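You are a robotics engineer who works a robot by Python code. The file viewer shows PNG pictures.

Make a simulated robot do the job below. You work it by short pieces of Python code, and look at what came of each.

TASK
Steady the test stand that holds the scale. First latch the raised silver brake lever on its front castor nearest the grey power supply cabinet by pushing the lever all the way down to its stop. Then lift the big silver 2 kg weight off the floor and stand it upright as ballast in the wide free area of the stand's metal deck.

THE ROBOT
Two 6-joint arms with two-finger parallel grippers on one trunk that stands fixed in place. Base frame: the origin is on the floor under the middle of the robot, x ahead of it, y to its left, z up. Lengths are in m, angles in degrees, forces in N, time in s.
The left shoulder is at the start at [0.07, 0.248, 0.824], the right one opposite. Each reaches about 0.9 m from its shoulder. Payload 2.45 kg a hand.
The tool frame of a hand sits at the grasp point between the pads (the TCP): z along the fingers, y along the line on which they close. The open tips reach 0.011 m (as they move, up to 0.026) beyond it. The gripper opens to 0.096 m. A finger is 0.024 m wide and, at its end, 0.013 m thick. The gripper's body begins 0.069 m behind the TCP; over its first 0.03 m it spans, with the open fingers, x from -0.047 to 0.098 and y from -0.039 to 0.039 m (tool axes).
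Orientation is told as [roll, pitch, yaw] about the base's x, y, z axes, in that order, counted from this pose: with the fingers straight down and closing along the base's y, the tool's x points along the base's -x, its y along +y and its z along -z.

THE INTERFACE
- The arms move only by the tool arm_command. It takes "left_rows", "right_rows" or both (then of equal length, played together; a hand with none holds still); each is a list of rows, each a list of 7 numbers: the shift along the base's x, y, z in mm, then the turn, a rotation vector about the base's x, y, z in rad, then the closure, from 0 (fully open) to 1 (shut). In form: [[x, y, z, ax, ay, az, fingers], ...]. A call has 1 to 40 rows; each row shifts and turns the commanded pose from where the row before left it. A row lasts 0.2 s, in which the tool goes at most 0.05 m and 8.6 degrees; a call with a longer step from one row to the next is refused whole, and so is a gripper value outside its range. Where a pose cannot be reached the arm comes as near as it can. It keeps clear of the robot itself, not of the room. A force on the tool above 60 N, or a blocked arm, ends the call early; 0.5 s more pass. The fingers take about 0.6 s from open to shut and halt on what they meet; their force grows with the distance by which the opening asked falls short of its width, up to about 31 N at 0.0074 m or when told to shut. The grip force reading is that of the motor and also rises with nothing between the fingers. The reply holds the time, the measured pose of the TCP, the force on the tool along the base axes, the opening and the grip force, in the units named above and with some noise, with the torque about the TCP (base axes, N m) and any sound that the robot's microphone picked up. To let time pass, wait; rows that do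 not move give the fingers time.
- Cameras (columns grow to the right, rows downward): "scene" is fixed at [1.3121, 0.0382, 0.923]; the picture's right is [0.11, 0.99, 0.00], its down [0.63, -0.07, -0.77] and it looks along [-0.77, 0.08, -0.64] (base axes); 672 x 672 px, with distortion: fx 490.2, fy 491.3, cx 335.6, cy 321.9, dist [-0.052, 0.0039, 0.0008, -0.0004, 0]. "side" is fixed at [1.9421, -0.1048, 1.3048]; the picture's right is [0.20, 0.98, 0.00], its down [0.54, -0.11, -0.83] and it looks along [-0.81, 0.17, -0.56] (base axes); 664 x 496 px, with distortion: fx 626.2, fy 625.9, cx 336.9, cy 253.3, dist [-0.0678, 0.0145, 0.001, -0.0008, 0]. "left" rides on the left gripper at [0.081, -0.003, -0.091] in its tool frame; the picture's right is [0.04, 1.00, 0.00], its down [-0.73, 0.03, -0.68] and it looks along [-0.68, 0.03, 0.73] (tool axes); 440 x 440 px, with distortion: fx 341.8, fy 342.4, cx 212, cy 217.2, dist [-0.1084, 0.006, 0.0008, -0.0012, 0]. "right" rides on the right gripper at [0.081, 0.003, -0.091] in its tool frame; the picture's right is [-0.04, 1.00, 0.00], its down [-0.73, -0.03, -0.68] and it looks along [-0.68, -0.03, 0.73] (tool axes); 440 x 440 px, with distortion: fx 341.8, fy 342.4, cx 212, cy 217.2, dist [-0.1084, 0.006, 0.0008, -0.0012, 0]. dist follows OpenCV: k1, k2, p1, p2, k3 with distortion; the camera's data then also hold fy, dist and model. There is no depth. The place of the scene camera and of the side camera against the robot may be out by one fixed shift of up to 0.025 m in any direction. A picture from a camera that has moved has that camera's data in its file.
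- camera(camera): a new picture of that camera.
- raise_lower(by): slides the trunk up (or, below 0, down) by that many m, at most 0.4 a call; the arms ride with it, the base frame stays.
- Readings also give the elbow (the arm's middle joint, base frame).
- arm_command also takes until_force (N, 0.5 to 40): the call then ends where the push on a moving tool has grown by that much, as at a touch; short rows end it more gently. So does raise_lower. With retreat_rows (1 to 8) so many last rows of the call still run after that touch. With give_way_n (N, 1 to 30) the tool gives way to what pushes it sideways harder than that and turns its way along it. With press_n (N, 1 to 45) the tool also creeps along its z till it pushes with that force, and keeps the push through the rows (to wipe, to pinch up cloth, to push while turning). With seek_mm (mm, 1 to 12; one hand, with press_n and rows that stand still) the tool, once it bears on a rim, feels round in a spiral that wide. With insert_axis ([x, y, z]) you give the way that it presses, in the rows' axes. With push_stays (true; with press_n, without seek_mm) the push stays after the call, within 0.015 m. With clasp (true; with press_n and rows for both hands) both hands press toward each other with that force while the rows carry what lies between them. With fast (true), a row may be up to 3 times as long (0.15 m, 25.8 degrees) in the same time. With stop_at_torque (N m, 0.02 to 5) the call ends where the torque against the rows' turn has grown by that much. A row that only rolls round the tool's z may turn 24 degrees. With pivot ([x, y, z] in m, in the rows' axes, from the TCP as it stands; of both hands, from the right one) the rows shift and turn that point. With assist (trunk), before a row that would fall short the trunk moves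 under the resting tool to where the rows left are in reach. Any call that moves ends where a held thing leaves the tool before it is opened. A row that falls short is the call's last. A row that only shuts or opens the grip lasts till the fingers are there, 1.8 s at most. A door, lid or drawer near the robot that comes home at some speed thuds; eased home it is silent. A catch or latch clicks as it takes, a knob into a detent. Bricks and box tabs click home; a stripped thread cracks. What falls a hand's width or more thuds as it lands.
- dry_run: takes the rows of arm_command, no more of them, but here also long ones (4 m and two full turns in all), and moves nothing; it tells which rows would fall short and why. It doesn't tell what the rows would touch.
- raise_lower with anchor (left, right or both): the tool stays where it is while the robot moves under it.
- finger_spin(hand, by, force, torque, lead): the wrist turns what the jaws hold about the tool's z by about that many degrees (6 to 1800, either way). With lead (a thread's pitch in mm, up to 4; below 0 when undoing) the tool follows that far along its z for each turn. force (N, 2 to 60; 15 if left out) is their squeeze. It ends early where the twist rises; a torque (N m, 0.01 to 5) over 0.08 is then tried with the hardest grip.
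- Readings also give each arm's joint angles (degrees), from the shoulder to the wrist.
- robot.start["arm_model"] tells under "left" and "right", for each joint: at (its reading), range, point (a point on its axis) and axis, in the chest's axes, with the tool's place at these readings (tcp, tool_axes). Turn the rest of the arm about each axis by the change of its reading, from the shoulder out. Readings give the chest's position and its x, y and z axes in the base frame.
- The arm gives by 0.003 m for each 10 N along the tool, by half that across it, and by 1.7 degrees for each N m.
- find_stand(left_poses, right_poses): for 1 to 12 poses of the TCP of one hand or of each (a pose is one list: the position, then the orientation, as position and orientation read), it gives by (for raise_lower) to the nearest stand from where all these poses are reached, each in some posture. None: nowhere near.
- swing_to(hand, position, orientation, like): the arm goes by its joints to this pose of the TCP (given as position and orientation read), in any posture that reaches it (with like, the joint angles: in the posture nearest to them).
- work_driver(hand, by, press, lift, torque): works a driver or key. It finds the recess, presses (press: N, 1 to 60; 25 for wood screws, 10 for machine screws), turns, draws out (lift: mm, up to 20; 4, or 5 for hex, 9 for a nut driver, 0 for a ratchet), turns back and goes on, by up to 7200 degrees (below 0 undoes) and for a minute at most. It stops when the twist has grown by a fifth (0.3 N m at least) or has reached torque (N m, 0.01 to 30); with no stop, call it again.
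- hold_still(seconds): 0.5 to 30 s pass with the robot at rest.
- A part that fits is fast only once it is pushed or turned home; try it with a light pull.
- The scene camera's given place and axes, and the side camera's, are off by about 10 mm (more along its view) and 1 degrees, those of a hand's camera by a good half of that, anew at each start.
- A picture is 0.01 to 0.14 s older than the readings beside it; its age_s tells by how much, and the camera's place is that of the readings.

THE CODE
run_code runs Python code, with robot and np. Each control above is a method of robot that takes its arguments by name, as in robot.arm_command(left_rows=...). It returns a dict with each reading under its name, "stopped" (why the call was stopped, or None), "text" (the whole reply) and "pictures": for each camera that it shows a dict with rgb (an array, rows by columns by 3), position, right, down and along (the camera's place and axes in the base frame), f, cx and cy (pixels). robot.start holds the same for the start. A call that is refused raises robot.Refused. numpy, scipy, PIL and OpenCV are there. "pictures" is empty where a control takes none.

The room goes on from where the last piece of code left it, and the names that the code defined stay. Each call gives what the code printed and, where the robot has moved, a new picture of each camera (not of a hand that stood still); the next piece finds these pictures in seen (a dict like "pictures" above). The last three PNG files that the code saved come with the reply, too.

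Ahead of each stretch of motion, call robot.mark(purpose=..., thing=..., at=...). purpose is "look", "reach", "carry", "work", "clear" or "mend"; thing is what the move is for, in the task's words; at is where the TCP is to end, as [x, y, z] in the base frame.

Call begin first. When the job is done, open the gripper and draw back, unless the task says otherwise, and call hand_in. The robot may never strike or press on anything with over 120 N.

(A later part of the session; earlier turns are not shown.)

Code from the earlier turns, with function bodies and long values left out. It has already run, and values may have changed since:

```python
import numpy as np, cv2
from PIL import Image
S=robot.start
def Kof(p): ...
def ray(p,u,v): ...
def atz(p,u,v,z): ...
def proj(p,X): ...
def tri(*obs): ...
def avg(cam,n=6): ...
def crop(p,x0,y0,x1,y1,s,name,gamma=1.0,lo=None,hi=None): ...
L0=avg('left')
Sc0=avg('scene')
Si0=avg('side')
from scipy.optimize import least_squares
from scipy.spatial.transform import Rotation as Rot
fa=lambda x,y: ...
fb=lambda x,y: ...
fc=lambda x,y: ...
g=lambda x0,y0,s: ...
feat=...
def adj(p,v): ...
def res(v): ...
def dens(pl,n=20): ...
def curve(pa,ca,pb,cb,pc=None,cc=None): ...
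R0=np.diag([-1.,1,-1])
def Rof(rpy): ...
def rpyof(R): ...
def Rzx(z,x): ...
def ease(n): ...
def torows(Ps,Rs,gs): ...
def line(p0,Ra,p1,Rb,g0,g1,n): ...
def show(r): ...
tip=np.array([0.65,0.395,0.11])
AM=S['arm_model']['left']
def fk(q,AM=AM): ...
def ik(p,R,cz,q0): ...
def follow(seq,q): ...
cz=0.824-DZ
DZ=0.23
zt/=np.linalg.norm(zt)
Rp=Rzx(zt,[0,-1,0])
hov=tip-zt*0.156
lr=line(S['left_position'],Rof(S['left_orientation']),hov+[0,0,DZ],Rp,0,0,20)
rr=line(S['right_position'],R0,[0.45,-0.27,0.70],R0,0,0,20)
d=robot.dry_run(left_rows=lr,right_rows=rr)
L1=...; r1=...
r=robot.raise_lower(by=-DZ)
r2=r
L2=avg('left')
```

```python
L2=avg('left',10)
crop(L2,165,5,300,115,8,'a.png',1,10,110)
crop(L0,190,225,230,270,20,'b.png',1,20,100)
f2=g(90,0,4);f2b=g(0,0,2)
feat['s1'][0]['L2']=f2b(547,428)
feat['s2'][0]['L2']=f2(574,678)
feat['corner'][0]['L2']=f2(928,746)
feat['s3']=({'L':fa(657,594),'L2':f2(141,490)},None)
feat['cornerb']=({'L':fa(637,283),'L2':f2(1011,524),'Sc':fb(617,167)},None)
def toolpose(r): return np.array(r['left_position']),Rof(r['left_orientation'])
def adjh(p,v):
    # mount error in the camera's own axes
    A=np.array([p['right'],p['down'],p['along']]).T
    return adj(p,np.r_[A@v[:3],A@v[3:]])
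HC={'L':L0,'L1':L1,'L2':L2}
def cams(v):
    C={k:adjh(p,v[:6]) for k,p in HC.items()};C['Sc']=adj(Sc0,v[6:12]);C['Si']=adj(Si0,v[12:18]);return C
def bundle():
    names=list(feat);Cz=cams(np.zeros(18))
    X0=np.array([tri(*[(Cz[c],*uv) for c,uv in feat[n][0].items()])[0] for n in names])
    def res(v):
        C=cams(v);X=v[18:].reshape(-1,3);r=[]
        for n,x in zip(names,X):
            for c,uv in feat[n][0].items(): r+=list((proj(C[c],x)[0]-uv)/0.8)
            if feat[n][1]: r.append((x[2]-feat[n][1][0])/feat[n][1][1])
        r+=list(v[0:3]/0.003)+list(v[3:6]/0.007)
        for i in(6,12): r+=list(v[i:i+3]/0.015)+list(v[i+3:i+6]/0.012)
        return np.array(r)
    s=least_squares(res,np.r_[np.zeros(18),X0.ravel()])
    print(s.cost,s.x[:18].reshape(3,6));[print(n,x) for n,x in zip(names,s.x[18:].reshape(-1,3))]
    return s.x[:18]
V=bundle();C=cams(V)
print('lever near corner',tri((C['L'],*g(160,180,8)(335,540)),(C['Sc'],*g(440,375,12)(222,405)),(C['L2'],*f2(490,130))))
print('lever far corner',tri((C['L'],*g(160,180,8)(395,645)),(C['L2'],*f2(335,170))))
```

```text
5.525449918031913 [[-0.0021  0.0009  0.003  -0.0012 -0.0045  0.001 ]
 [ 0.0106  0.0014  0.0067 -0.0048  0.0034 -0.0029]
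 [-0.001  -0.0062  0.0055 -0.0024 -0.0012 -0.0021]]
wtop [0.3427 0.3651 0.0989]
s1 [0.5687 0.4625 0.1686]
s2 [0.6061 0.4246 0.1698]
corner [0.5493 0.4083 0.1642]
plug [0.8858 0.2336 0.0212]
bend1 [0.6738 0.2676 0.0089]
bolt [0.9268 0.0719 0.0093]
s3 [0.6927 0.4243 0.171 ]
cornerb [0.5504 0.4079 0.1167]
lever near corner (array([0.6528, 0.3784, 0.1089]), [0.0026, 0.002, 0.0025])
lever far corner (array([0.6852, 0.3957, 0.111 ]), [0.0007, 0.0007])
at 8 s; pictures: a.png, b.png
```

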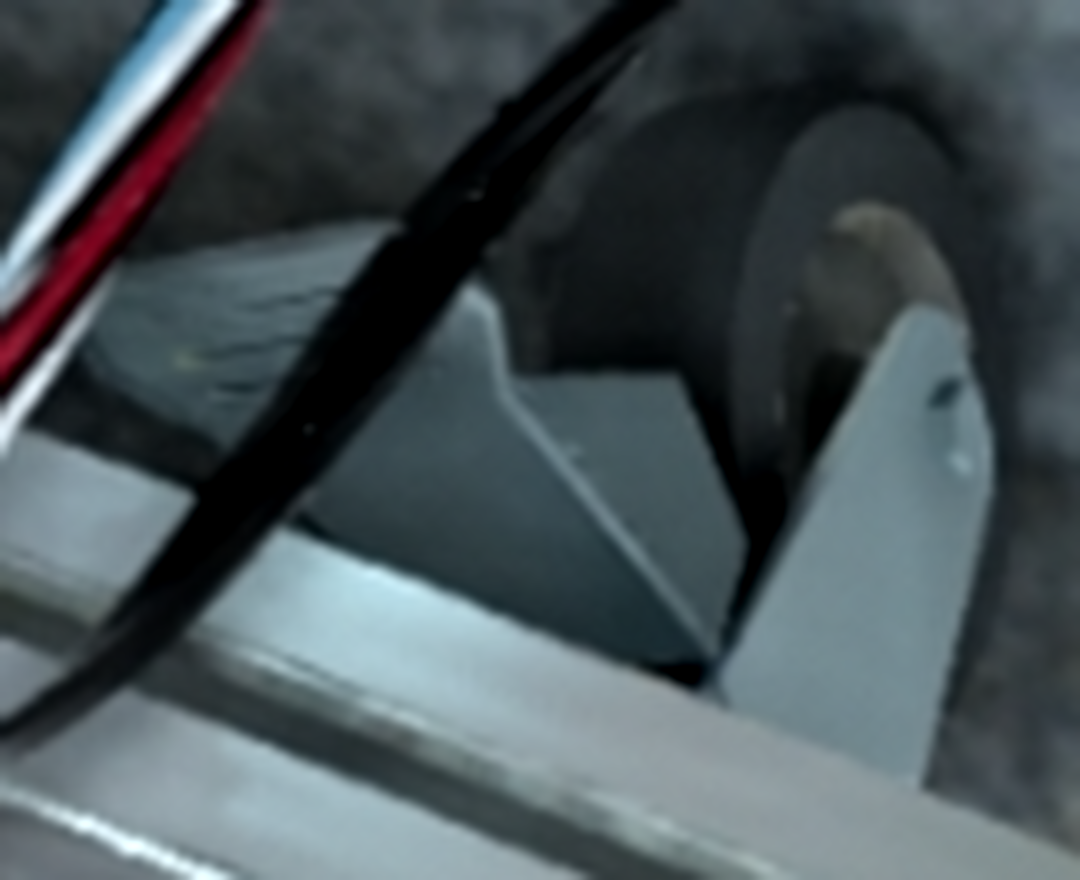

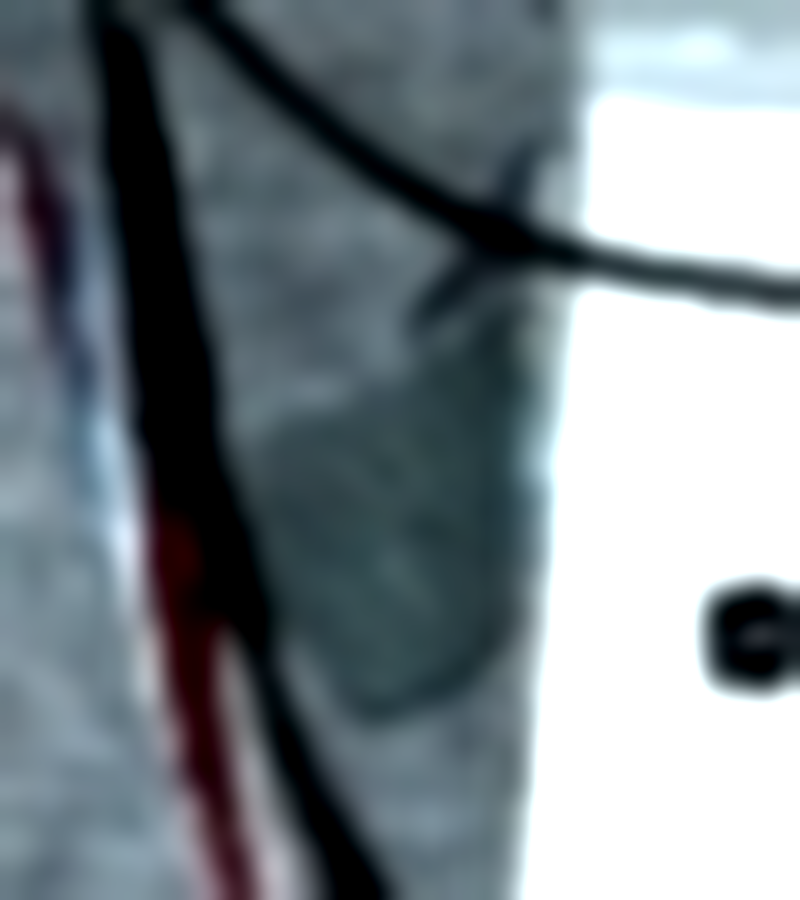

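```python
f3=g(165,5,8);f4=g(190,225,20)
pts={'tipA':(385,222),'tipB':(130,265),'sideB':(85,350),'sideB2':(225,445),'sideA':(470,290),'neck':(500,400),'root':(710,660),'rib1':(205,352),'rib2':(300,338),'neckB':(330,520)}
for z in(0.10,0.11):
    print(z,{k:atz(C['L2'],*f3(*v),z)[:2] for k,v in pts.items()})
print('tipA',tri((C['L2'],*f3(400,222)),(C['L'],*f4(225,480)),(C['Sc'],*g(440,375,12)(222,410))))
print('sideA',tri((C['L2'],*f3(470,285)),(C['L'],*f4(290,420))))
print('neck',tri((C['L2'],*f3(503,395)),(C['L'],*f4(400,385))))
print('B',tri((C['L2'],*f3(85,345)),(C['L'],*f4(420,710))))
print('tipB',tri((C['L2'],*f3(100,275)),(C['L'],*f4(350,710))))
for z in(0.07,0.08,0.09): print('root',atz(C['L2'],*f3(710,660),z))
for z in(0.035,0.04): print('axle',atz(C['L2'],*f3(955,420),z))
# top views on planes
def ortho(p,z,x0=0.56,x1=0.74,y0=0.33,y1=0.45,s=4000):
    xs=np.arange(x0,x1,1/s);ys=np.arange(y1,y0,-1/s);X,Y=np.meshgrid(xs,ys)
    uv=proj(p,np.c_[X.ravel(),Y.ravel(),np.full(X.size,z)]).reshape(*X.shape,2).astype(np.float32)
    im=cv2.remap(p['rgb'].astype(np.float32),uv[...,0],uv[...,1],cv2.INTER_CUBIC)
    im=np.ascontiguousarray(np.clip((im-10)*2,0,255).astype(np.uint8))
    for x in np.arange(x0,x1,0.02):
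        c=int((x-x0)*s);cv2.line(im,(c,0),(c,im.shape[0]),(255,255,0),1);cv2.putText(im,'%.2f'%x,(c+2,12),0,0.4,(255,0,0))
    for y in np.arange(y0,y1,0.02):
        c=int((y1-y)*s);cv2.line(im,(0,c),(im.shape[1],c),(255,255,0),1);cv2.putText(im,'%.2f'%y,(2,c-2),0,0.4,(255,0,0))
    return im
Image.fromarray(np.vstack([np.hstack([ortho(C['L2'],0.108),ortho(C['L'],0.108)]),np.hstack([ortho(C['Sc'],0.108),ortho(C['Si'],0.108)])])).save('a.png')
print('black');curve(C['L2'],[f2(*a) for a in[(150,442),(250,415),(330,372),(400,295),(470,205),(540,115),(640,10)]],C['L'],[fa(*a) for a in[(710,720),(660,645),(620,580),(580,500),(555,420),(540,320),(510,270),(470,238)]],C['Sc'],[fb(*a) for a in[(780,305),(740,292),(700,276),(668,266),(635,285),(600,330),(560,375),(500,397)]])
print('red');curve(C['L2'],[f2(*a) for a in[(100,455),(200,350),(270,255),(340,140),(415,10)]],C['L'],[fa(*a) for a in[(720,780),(670,700),(620,620),(580,540),(555,470),(535,400),(510,362)]],C['Sc'],[fb(*a) for a in[(760,283),(700,285),(660,305),(630,345),(600,410),(560,475),(500,550)]])
```

```text
0.1 {'tipA': array([0.6587, 0.3845]), 'tipB': array([0.6848, 0.3989]), 'sideB': array([0.6904, 0.4108]), 'sideB2': array([0.6751, 0.4161]), 'sideA': array([0.6503, 0.3883]), 'neck': array([0.6466, 0.3987]), 'root': array([0.6228, 0.4192]), 'rib1': array([0.677 , 0.4058]), 'rib2': array([0.6669, 0.4001]), 'neckB': array([0.6635, 0.4204])}
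0.11 {'tipA': array([0.6539, 0.3761]), 'tipB': array([0.6786, 0.3897]), 'sideB': array([0.684, 0.401]), 'sideB2': array([0.6694, 0.406 ]), 'sideA': array([0.646 , 0.3797]), 'neck': array([0.6425, 0.3895]), 'root': array([0.62  , 0.4089]), 'rib1': array([0.6713, 0.3962]), 'rib2': array([0.6617, 0.3909]), 'neckB': array([0.6584, 0.4101])}
tipA (array([0.6532, 0.3777, 0.1097]), [0.0014, 0.0022, 0.0011])
sideA (array([0.6494, 0.3849, 0.105 ]), [0.0014, 0.0014])
neck (array([0.6455, 0.3953, 0.1042]), [0.001, 0.001])
B (array([0.6831, 0.3988, 0.1124]), [0.0007, 0.0007])
tipB (array([0.6822, 0.3916, 0.1122]), [0.0017, 0.0017])
root [0.6314 0.4501 0.07  ]
root [0.6286 0.4398 0.08  ]
root [0.6257 0.4295 0.09  ]
axle [0.6186 0.4375 0.035 ]
axle [0.6176 0.4333 0.04  ]
black
   [0.6872 0.4086 0.1709] 0.7
   [0.6705 0.4004 0.1637] 0.6
   [0.6597 0.3932 0.1551] 0.8
   [0.6545 0.3865 0.1408] 0.7
   [0.6514 0.3808 0.1227] 0.4
   [0.6487 0.3757 0.1029] 0.7
   [0.6432 0.3701 0.0758] 0.6
red
   [0.6917 0.4063 0.1786] 1.6
   [0.6818 0.3946 0.1597] 1.2
   [0.6776 0.3864 0.1429] 0.8
   [0.6767 0.3791 0.1207] 0.6
   [0.6777 0.372  0.0926] 0.9
at 8 s; pictures: a.png
```

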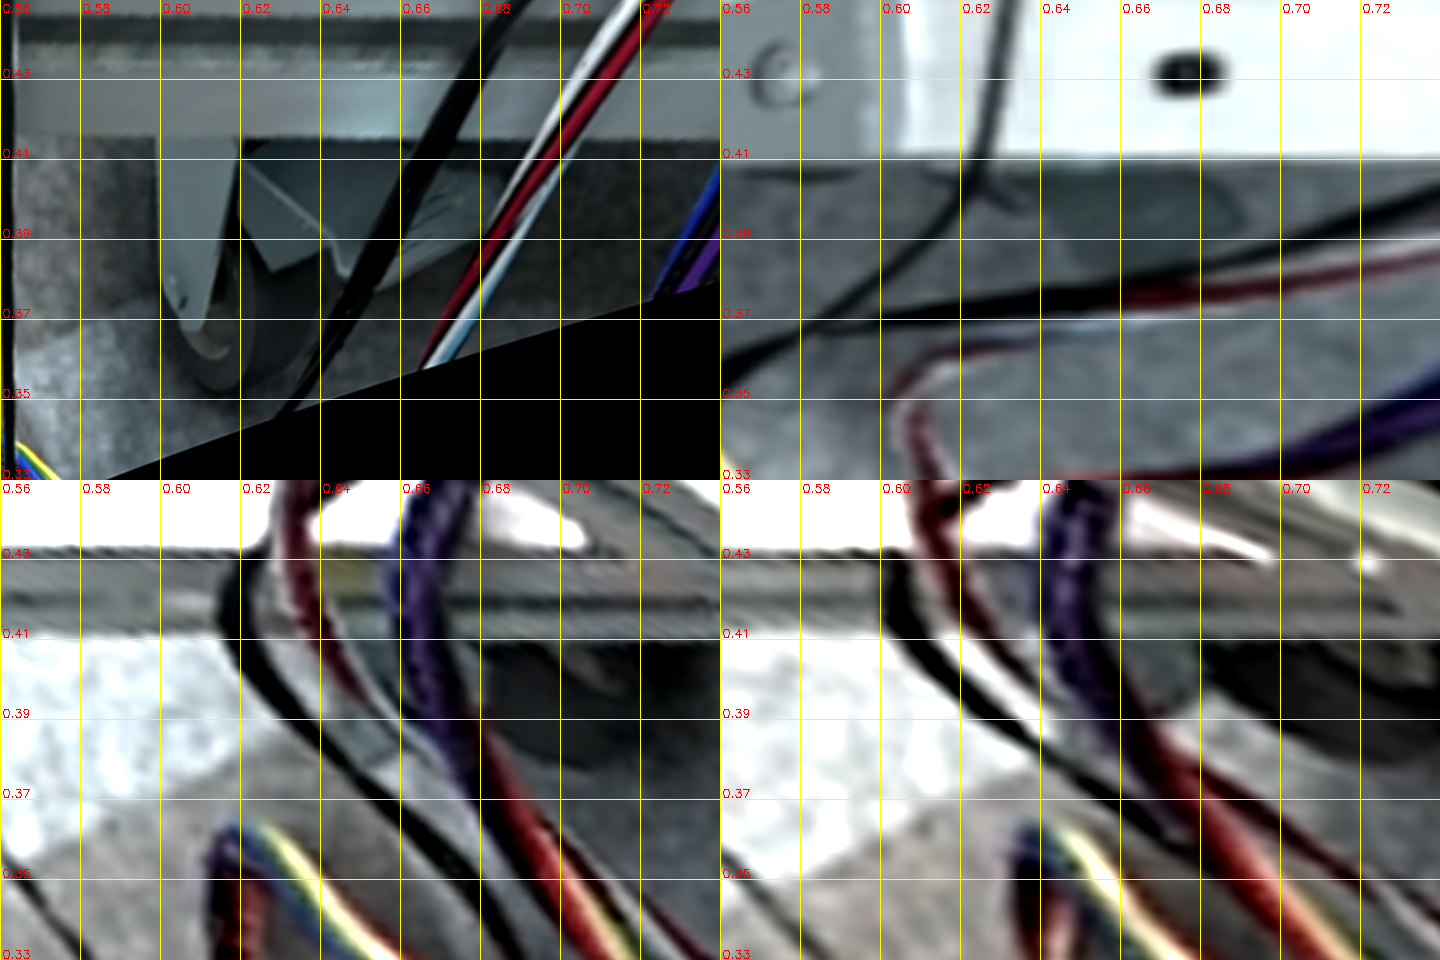

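```python
def brief(r):
    print({k:r[k] for k in('stopped','clock','left_position','left_orientation','left_ft_force','left_wrist_torque','left_finger_gap','left_grip_force','left_joint angles','chest position')})
    print([l for l in r['text'].split('\n') if not l.startswith(('left','right','chest','clock','trunk'))])
pre_tip=np.array([0.665,0.391,0.130]);pre=pre_tip-0.025*zt
mid=pre-0.055*zt;print(pre,mid)
p,R=toolpose(r2)
rows=line(p,R,mid,Rp,0,1,6)
for i,a in enumerate(rows): a[6]=min(1,(i+1)/4)
robot.mark(purpose='reach',thing='brake lever',at=[float(a) for a in pre])
r=robot.arm_command(left_rows=rows);brief(r);r3=r
L3=avg('left');HC['L3']=L3;C=cams(V)
def overlay(p,pts,box,s,name,gamma=0.7):
    x0,y0,x1,y1=box
    im=cv2.resize(p['rgb'][y0:y1,x0:x1].astype(np.float32),None,fx=s,fy=s,interpolation=cv2.INTER_CUBIC)
    im=np.ascontiguousarray((255*(np.clip(im,0,255)/255)**gamma).astype(np.uint8))
    for X,col in pts:
        for uv in proj(p,X): cv2.circle(im,(int((uv[0]-x0+.5)*s),int((uv[1]-y0+.5)*s)),3,col,-1)
    Image.fromarray(im).save(name)
def tipc(p,R,d=0.025): return np.array([p+R@[a*0.012,b*0.013,d] for a in(-1,1) for b in(-1,0,1)])
pad=np.array([[0.654,0.377,0.11],[0.682,0.392,0.112],[0.6494,0.385,0.105],[0.683,0.399,0.112]])
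overlay(C['L3'],[(tipc(*toolpose(r)),(255,0,0)),(tipc(pre,Rp),(0,255,0)),(pad,(255,255,0)),([[0.6061,0.4246,0.1698],[0.6927,0.4243,0.171],[0.5493,0.4083,0.1642]],(0,255,255))],(80,0,400,300),3,'a.png')
```

```text
[0.655  0.381  0.1506] [0.6329 0.3589 0.1959]
{'stopped': None, 'clock': 10.1, 'left_position': [0.6327, 0.3575, 0.1955], 'left_orientation': [-27.7, -21.2, 100.9], 'left_ft_force': [0.5, 0.3, 0.6], 'left_wrist_torque': [0.0, -0.03, -0.01], 'left_finger_gap': 0.0, 'left_grip_force': 24.9, 'left_joint angles': [105.3, 3.8, 0.0, 90.7, 62.3, 26.2, 26.4], 'chest position': [0.0024, -0.0008, 0.5918]}
[]
at 10 s; pictures: scene, left, side, a.png
```

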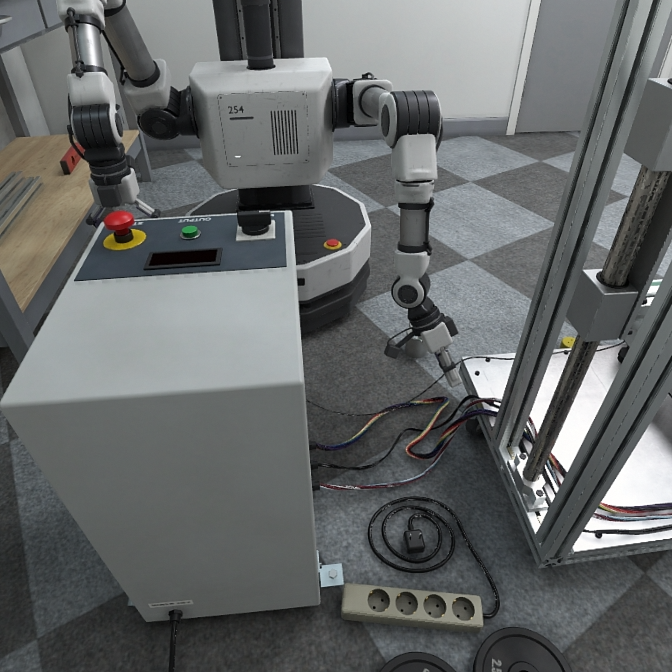

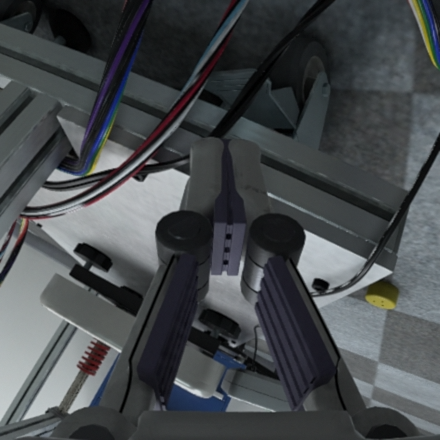

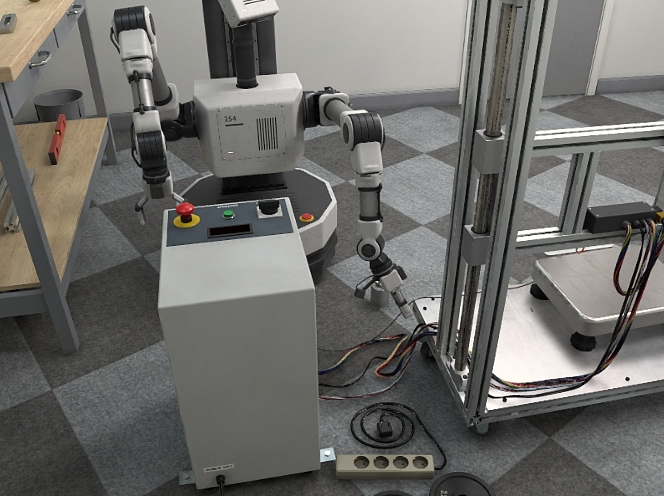

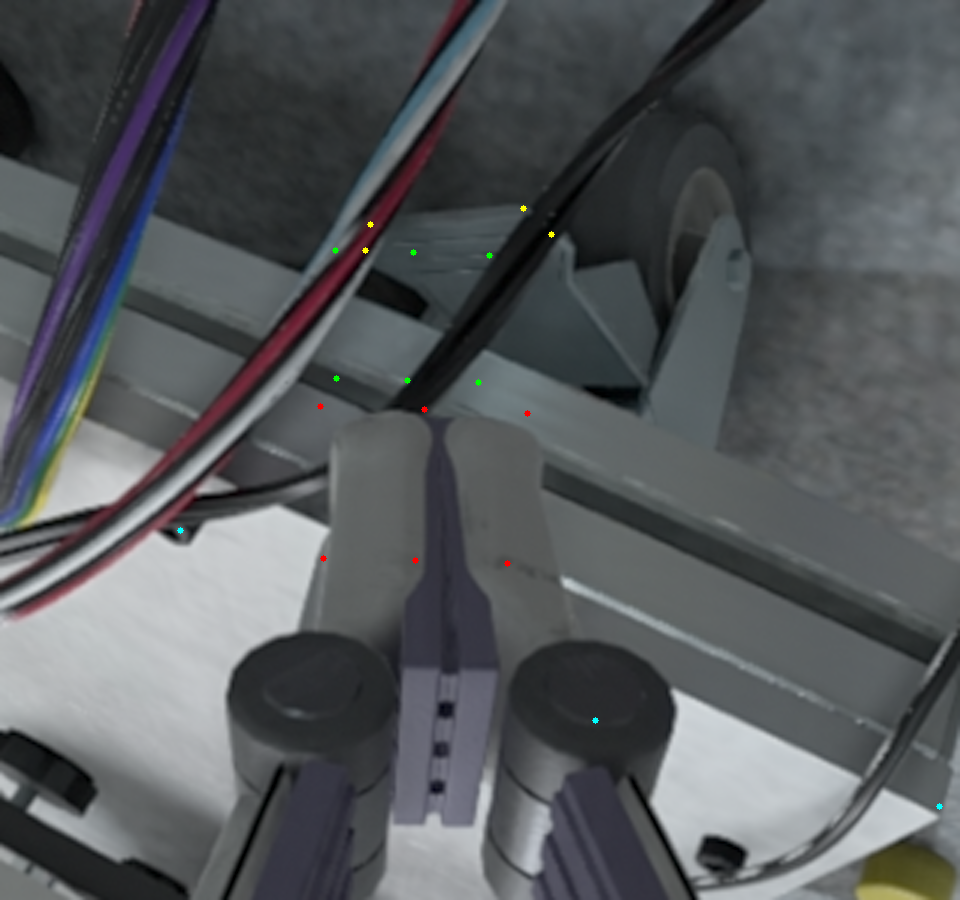

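```python
p,R=toolpose(r3)
wp=[p+(pre+[0,0.001,0]-p)*a for a in np.linspace(0,1,12)]+[pre+[0,0.001,0]+np.array([0.001,0.004,-0.022])*a for a in np.linspace(0,1,7)[1:]]
rows=torows(wp,[R]*len(wp),[1]*len(wp))
robot.mark(purpose='reach',thing='brake lever',at=[float(a) for a in wp[-1]])
r=robot.arm_command(left_rows=rows,until_force=4);brief(r);r4=r
L4=avg('left');HC['L4']=L4;C=cams(V)
p,R=toolpose(r);print('tip',p+R[:,2]*0.025)
overlay(C['L4'],[(tipc(*toolpose(r)),(255,0,0)),(pad,(255,255,0))],(80,0,400,300),3,'a.png')
```

```text
{'stopped': "stopped in row 8 (left hand): the force on the tool changed by as much as was asked; the commanded pose now lies on the row's line, as far along as the tool got", 'clock': 12.3, 'left_position': [0.644, 0.3724, 0.1697], 'left_orientation': [-27.8, -21.3, 100.9], 'left_ft_force': [0.0, -0.7, 2.3], 'left_wrist_torque': [0.0, -0.04, 0.01], 'left_finger_gap': 0.0, 'left_grip_force': 25.3, 'left_joint angles': [100.7, 5.5, 0.0, 84.2, 63.7, 25.0, 23.0], 'chest position': [0.0023, -0.0008, 0.5918]}
["stopped in row 8 (left hand): the force on the tool changed by as much as was asked; the commanded pose now lies on the row's line, as far along as the tool got"]
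tip [0.6539 0.3825 0.1491]
at 12 s; pictures: scene, left, side, a.png
```

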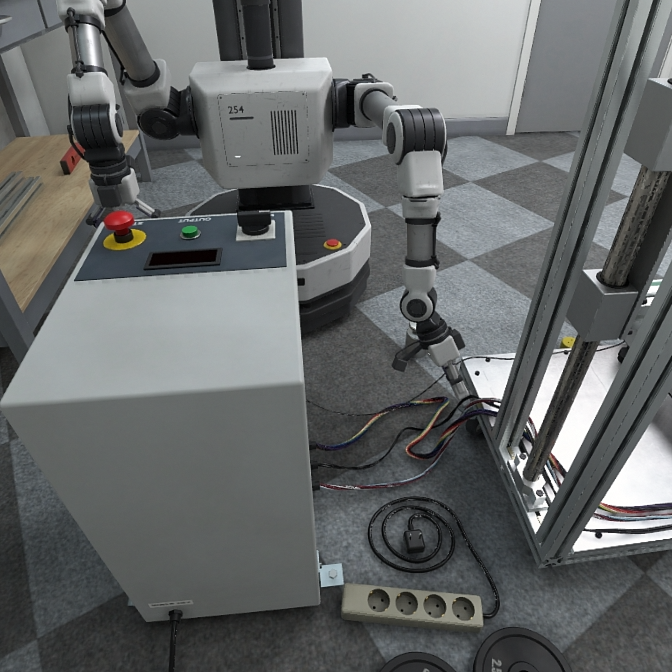

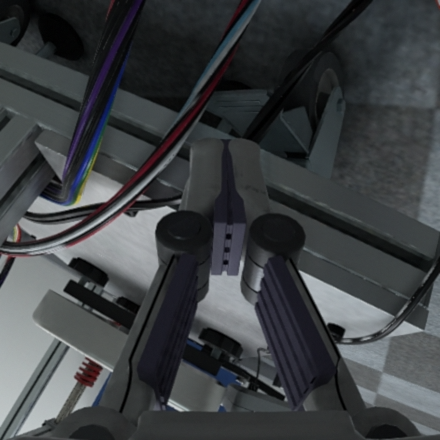

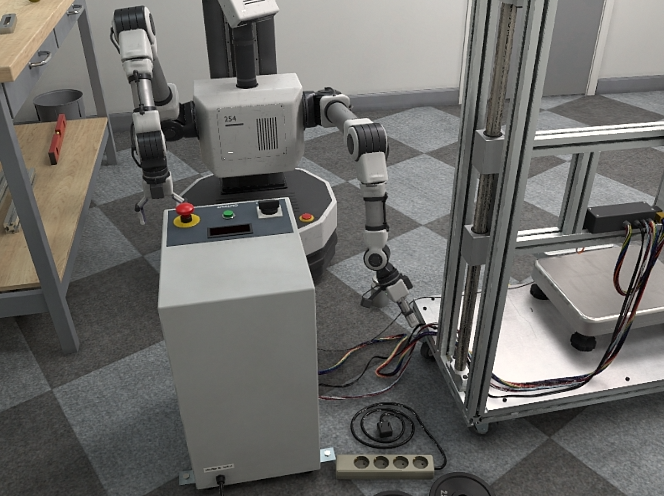

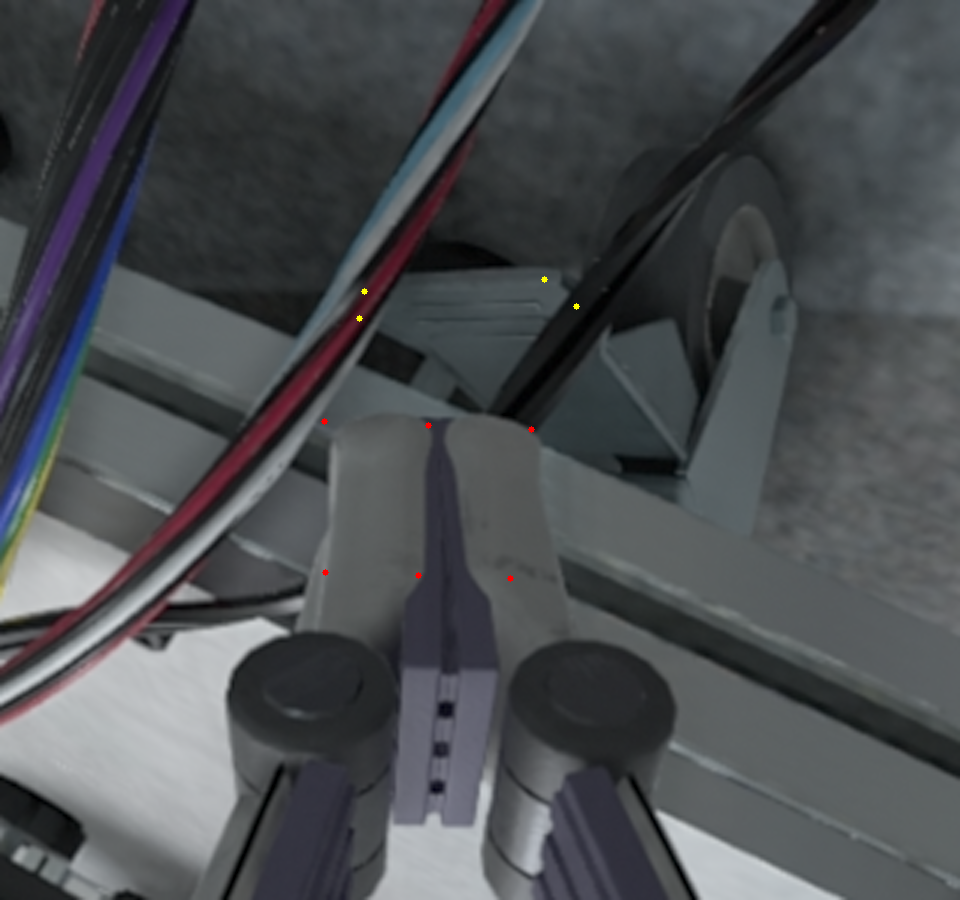

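```python
def avg(cam,n=8):
    ps=[robot.camera(camera=cam)['pictures'][cam] for _ in range(n)]
    p=dict(ps[-1]); p['rgb']=np.mean([q['rgb'].astype(float) for q in ps],0)
    for k in('position','right','down','along'): p[k]=np.mean([q[k] for q in ps],0)
    p['sd']=np.std([q['position'] for q in ps],0)
    return p
L4=avg('left',12);print(L4['sd']);HC['L4']=L4;C=cams(V)
Sc4=avg('scene')
blk=np.array([[0.6872,0.4086,0.1709],[0.6705,0.4004,0.1637],[0.6597,0.3932,0.1551],[0.6545,0.3865,0.1408],[0.6514,0.3808,0.1227],[0.6487,0.3757,0.1029],[0.6432,0.3701,0.0758],[0.635,0.362,0.044]])
red=np.array([[0.6917,0.4063,0.1786],[0.6818,0.3946,0.1597],[0.6776,0.3864,0.1429],[0.6767,0.3791,0.1207],[0.6777,0.372,0.0926],[0.683,0.365,0.06]])
overlay(C['L4'],[(blk,(0,255,0)),(red,(0,255,255)),(pad,(255,255,0))],(0,0,440,300),2.5,'a.png')
overlay(C['L3'],[(blk,(0,255,0)),(red,(0,255,255)),(pad,(255,255,0))],(0,0,440,300),2.5,'b.png')
a=Sc0['rgb'][360:480,390:510];b=Sc4['rgb'][360:480,390:510]
im=np.hstack([a,b,np.clip(np.abs(a-b)*4,0,255)])
Image.fromarray(cv2.resize(im.astype(np.uint8),None,fx=4,fy=4,interpolation=cv2.INTER_CUBIC)).save('c.png')
```

```text
[0. 0. 0.]
at 12 s; pictures: a.png, b.png, c.png
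```

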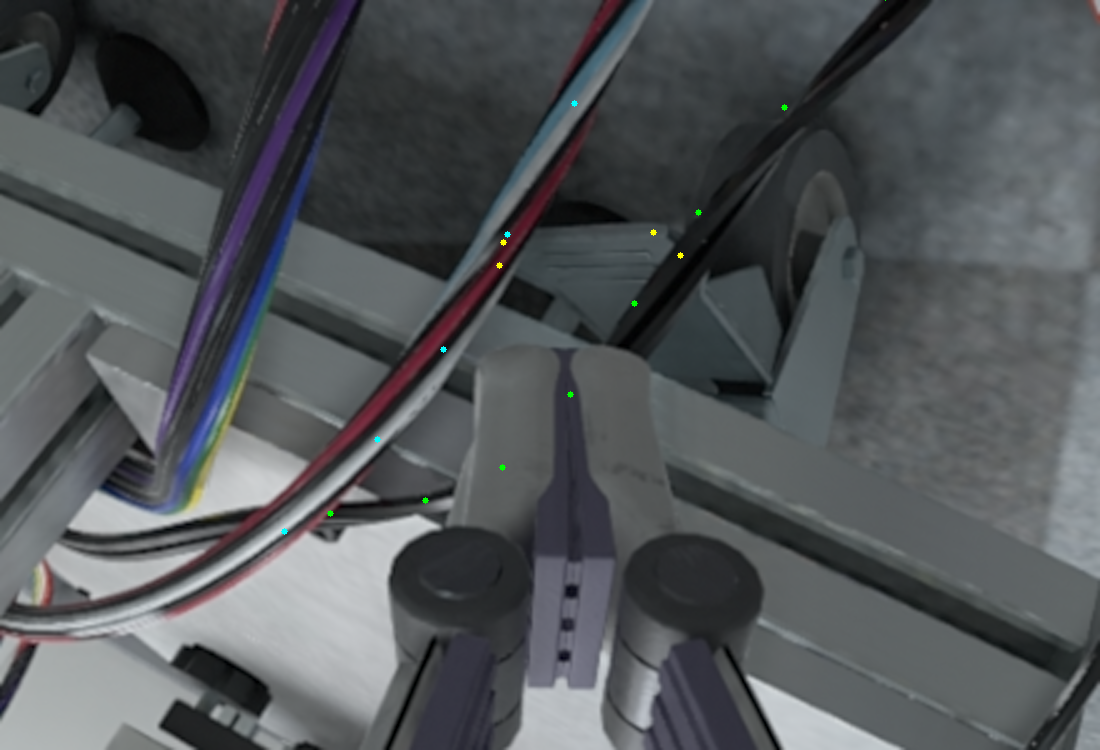

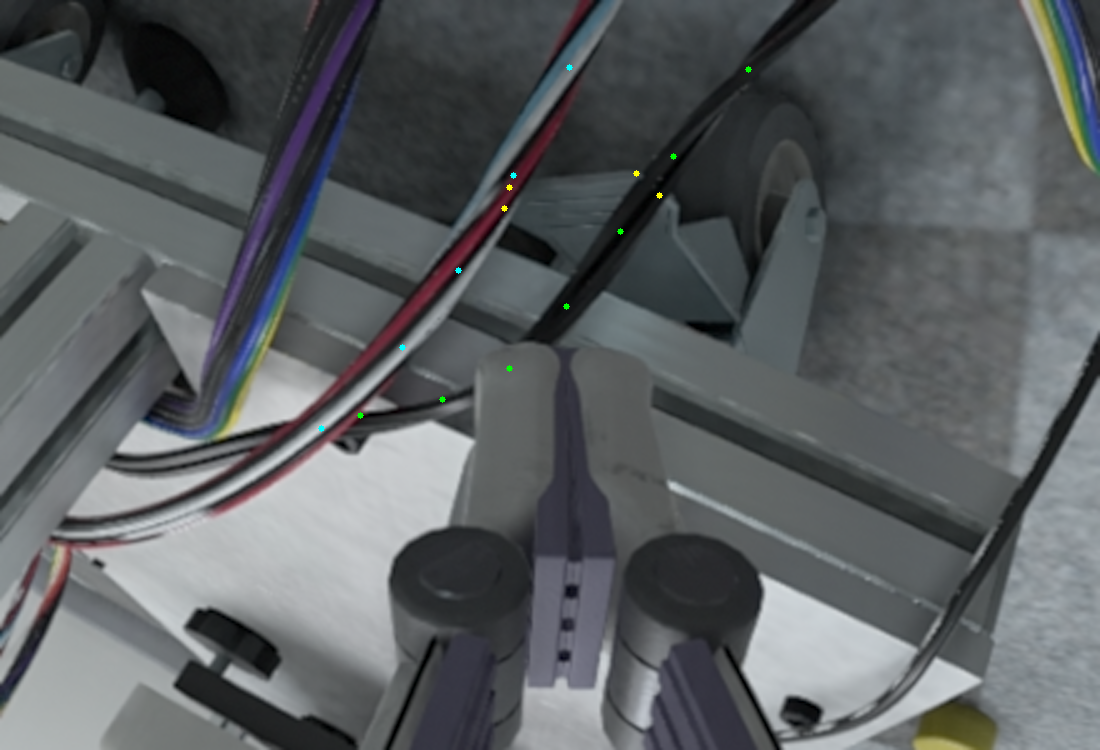

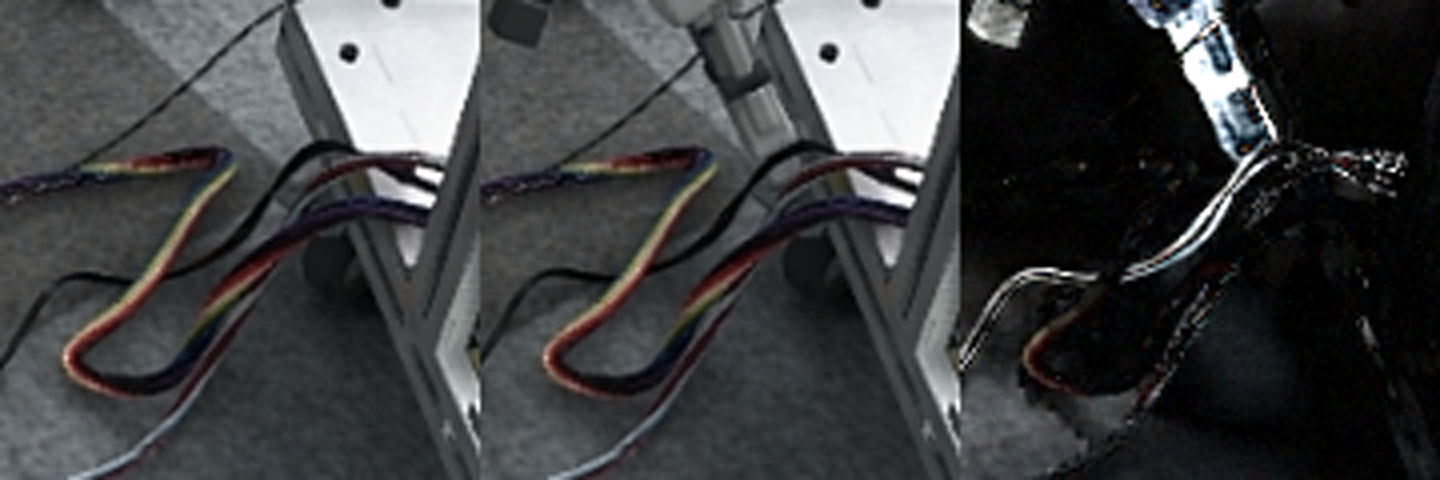

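```python
def camT(p): return np.array(p['position']),np.array([p['right'],p['down'],p['along']]).T
for rr_,pp in((S,L0),(r1,L1),(r2,L2),(r3,L3),(r4,L4)):
    p,R=toolpose(rr_);c,A=camT(pp);print(R.T@(c-p),Rot.from_matrix(R.T@A).as_euler('xyz',degrees=True))
rc=robot.camera(camera='left');print(rc['text'])
f5=g(80,0,3)
feat['corner'][0]['L3']=f5(940,815)
feat['s1'][0]['L3']=f5(722,860)
feat['cornerb'][0]['L3']=f5(985,585) if False else feat['cornerb'][0].get('L3',None)
feat['cornerb'][0].pop('L3')
feat['flange']=({'L2':f3(680,372),'L3':f5(637,262)},None)
feat['neck']=({'L2':f3(503,395),'L3':f5(570,282),'L':f4(400,385)},None)
feat['notch']=({'L2':f2b(122,147),'L3':g(0,0,2.5)(142,290),'L4':g(0,0,2.5)(87,356)},None)
V=bundle();C=cams(V)
print('flange in L4',(proj(C['L4'],tri((C['L2'],*f3(680,372)),(C['L3'],*f5(637,262)))[0])[0]-[80,0]+.5)*3,'seen 676,320')
print('flange',tri((C['L2'],*f3(680,372)),(C['L3'],*f5(637,262)),(C['L4'],*f5(676,320))))
print('neck',tri((C['L2'],*f3(503,395)),(C['L3'],*f5(570,282)),(C['L4'],*f5(604,352)),(C['L'],*f4(400,385))))
print('root',tri((C['L2'],*f3(712,660)),(C['L3'],*f5(645,386)),(C['L4'],*f5(686,457))))
print('bolt',tri((C['L2'],*f3(945,395)),(C['L3'],*f5(735,255)),(C['L4'],*f5(782,303))))
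print('tipA',tri((C['L2'],*f3(400,222)),(C['L'],*f4(225,480)),(C['L4'],*f5(555,269)),(C['L3'],*f5(527,205))))
```

```text
[ 0.0809 -0.0037 -0.0911] [-42.7366  -0.0975  87.7936]
[ 0.0805 -0.0051 -0.0894] [-42.7036   0.0494  87.5402]
[ 0.0798 -0.0038 -0.0901] [-42.7514   0.0939  87.725 ]
[ 0.0793 -0.0035 -0.0913] [-42.7796   0.0276  87.7273]
[ 0.0803 -0.0039 -0.0894] [-42.7397  -0.0263  87.6976]
taken
10.373637028664099 [[-0.0022  0.0006  0.0052 -0.0049 -0.0062 -0.0032]
 [ 0.0117  0.0003  0.0083 -0.0029  0.003  -0.0012]
 [-0.0005 -0.0063  0.0058 -0.001  -0.0012 -0.0005]]
wtop [0.3444 0.3637 0.1014]
s1 [0.569  0.4611 0.1706]
s2 [0.6063 0.4237 0.1716]
corner [0.5504 0.4074 0.1662]
plug [0.8875 0.2332 0.024 ]
bend1 [0.6754 0.2668 0.0114]
bolt [0.929  0.0717 0.0123]
s3 [0.6913 0.4234 0.1734]
cornerb [0.5517 0.4071 0.1192]
flange [0.6368 0.406  0.0835]
neck [0.6444 0.394  0.1073]
notch [0.7536 0.4132 0.1635]
flange in L4 [672.0081 329.2865] seen 676,320
flange (array([0.6371, 0.4072, 0.0814]), [0.0004, 0.0008, 0.0011])
neck (array([0.6445, 0.394 , 0.107 ]), [0.0002, 0.0002, 0.0018, 0.0017])
root (array([0.6255, 0.4293, 0.0915]), [0.001, 0.0007, 0.0017])
bolt (array([0.62  , 0.4311, 0.042 ]), [0.0006, 0.0007, 0.0013])
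tipA (array([0.6542, 0.3779, 0.1104]), [0.0007, 0.0021, 0.0016, 0.0001])
at 12 s; pictures: none, as the robot has not moved
```

```python
from scipy.interpolate import PchipInterpolator
def path(W,step):
    W=np.array(W,float);s=np.r_[0,np.cumsum(np.linalg.norm(np.diff(W,axis=0),axis=1))]
    return PchipInterpolator(s,W)(np.linspace(0,s[-1],int(np.ceil(s[-1]/step))+1))
p,R=toolpose(r4);off=R[:,2]*0.025
wp=path([p+off,[0.638,0.384,0.150],[0.632,0.390,0.138],[0.638,0.393,0.127],[0.663,0.3935,0.126]],0.005)-off
rows=torows(wp,[R]*len(wp),[1]*len(wp));print(len(rows))
robot.mark(purpose='mend',thing='brake lever',at=[float(a) for a in wp[-1]])
r=robot.arm_command(left_rows=rows,until_force=6);brief(r);r5=r
L5=avg('left');HC['L5']=L5;C=cams(V)
p,R=toolpose(r);print('tip',p+R[:,2]*0.025)
overlay(C['L5'],[(tipc(*toolpose(r)),(255,0,0)),(pad,(255,255,0))],(80,0,400,300),3,'a.png')
crop(avg('scene'),410,350,520,460,8,'b.png',0.8)
```

```text
14
{'stopped': "stopped in row 12 (left hand): the force on the tool changed by as much as was asked; the commanded pose now lies on the row's line, as far along as the tool got", 'clock': 15.3, 'left_position': [0.63, 0.3836, 0.1478], 'left_orientation': [-27.7, -21.3, 100.9], 'left_ft_force': [-0.6, 0.3, 0.0], 'left_wrist_torque': [-0.03, -0.02, 0.0], 'left_finger_gap': 0.0, 'left_grip_force': 25.2, 'left_joint angles': [98.2, 6.8, 0.0, 84.6, 56.8, 26.0, 29.1], 'chest position': [0.0025, -0.0007, 0.5918]}
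["stopped in row 12 (left hand): the force on the tool changed by as much as was asked; the commanded pose now lies on the row's line, as far along as the tool got"]
tip [0.6399 0.3937 0.1272]
at 15 s; pictures: scene, left, side, a.png, b.png
```

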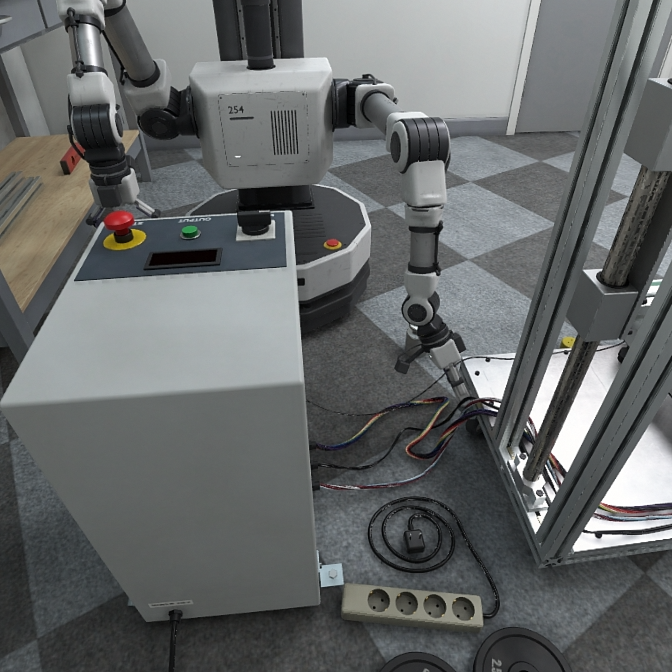

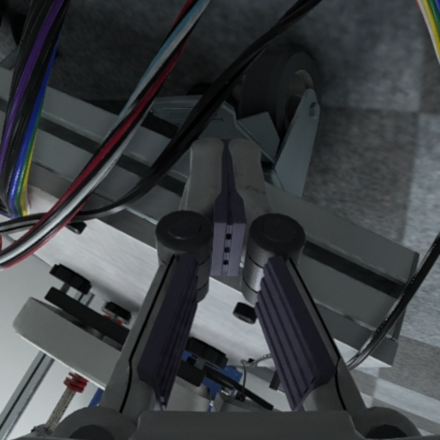

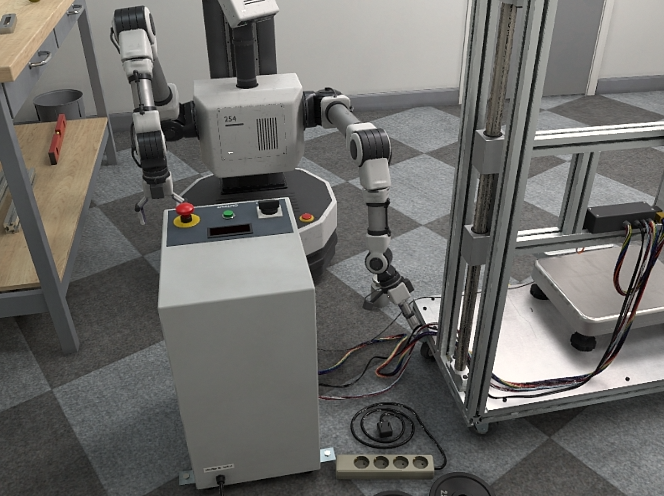

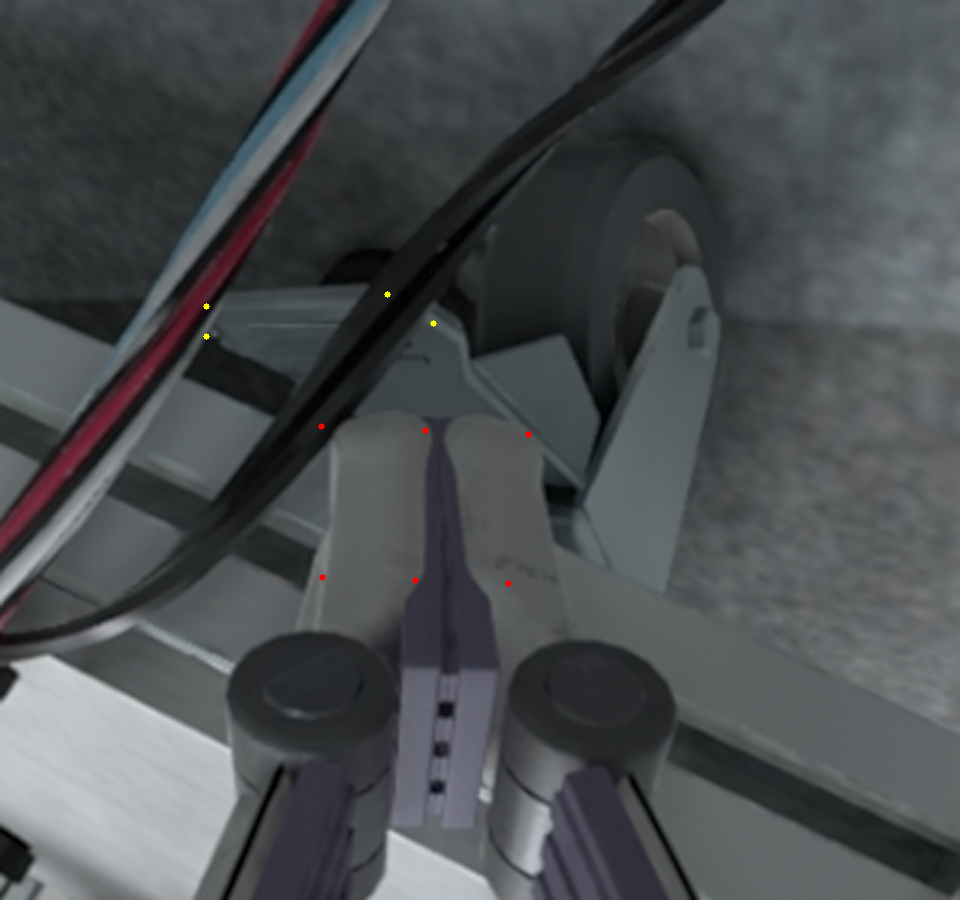

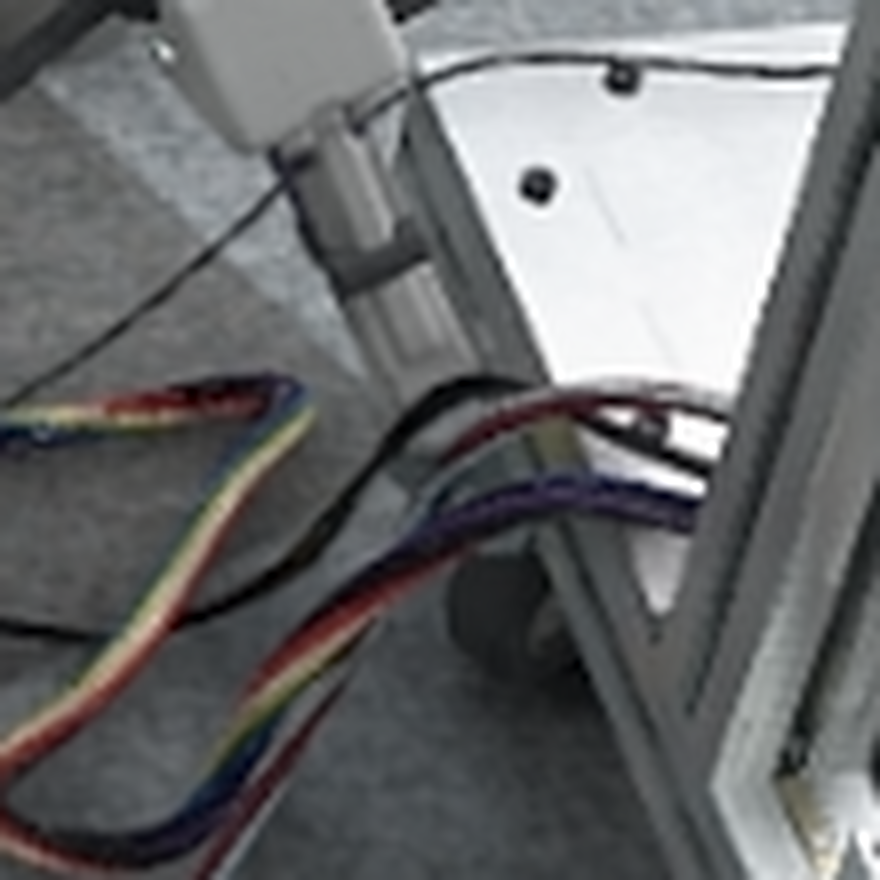

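```python
# nominal mount
ms=[];As=[]
for rr_,pp in((S,L0),(r1,L1),(r2,L2),(r3,L3),(r4,L4),(r5,L5)):
    p,R=toolpose(rr_);c,A=camT(pp);ms.append(R.T@(c-p));As.append(R.T@A)
Am=Rot.from_matrix(np.array(As)).mean().as_matrix();cm=np.array([0.081,-0.003,-0.091]);print(np.mean(ms,0))
Lt=dict(L5);Lt['position']=cm;Lt['right'],Lt['down'],Lt['along']=Am.T
for n,k in(('a',L3),('b',L5),('c',L4)): crop(k,0,0,440,380,2.5,n+'.png',0.65)
```

```text
[ 0.0805 -0.0039 -0.0903]
at 15 s; pictures: a.png, b.png, c.png
```

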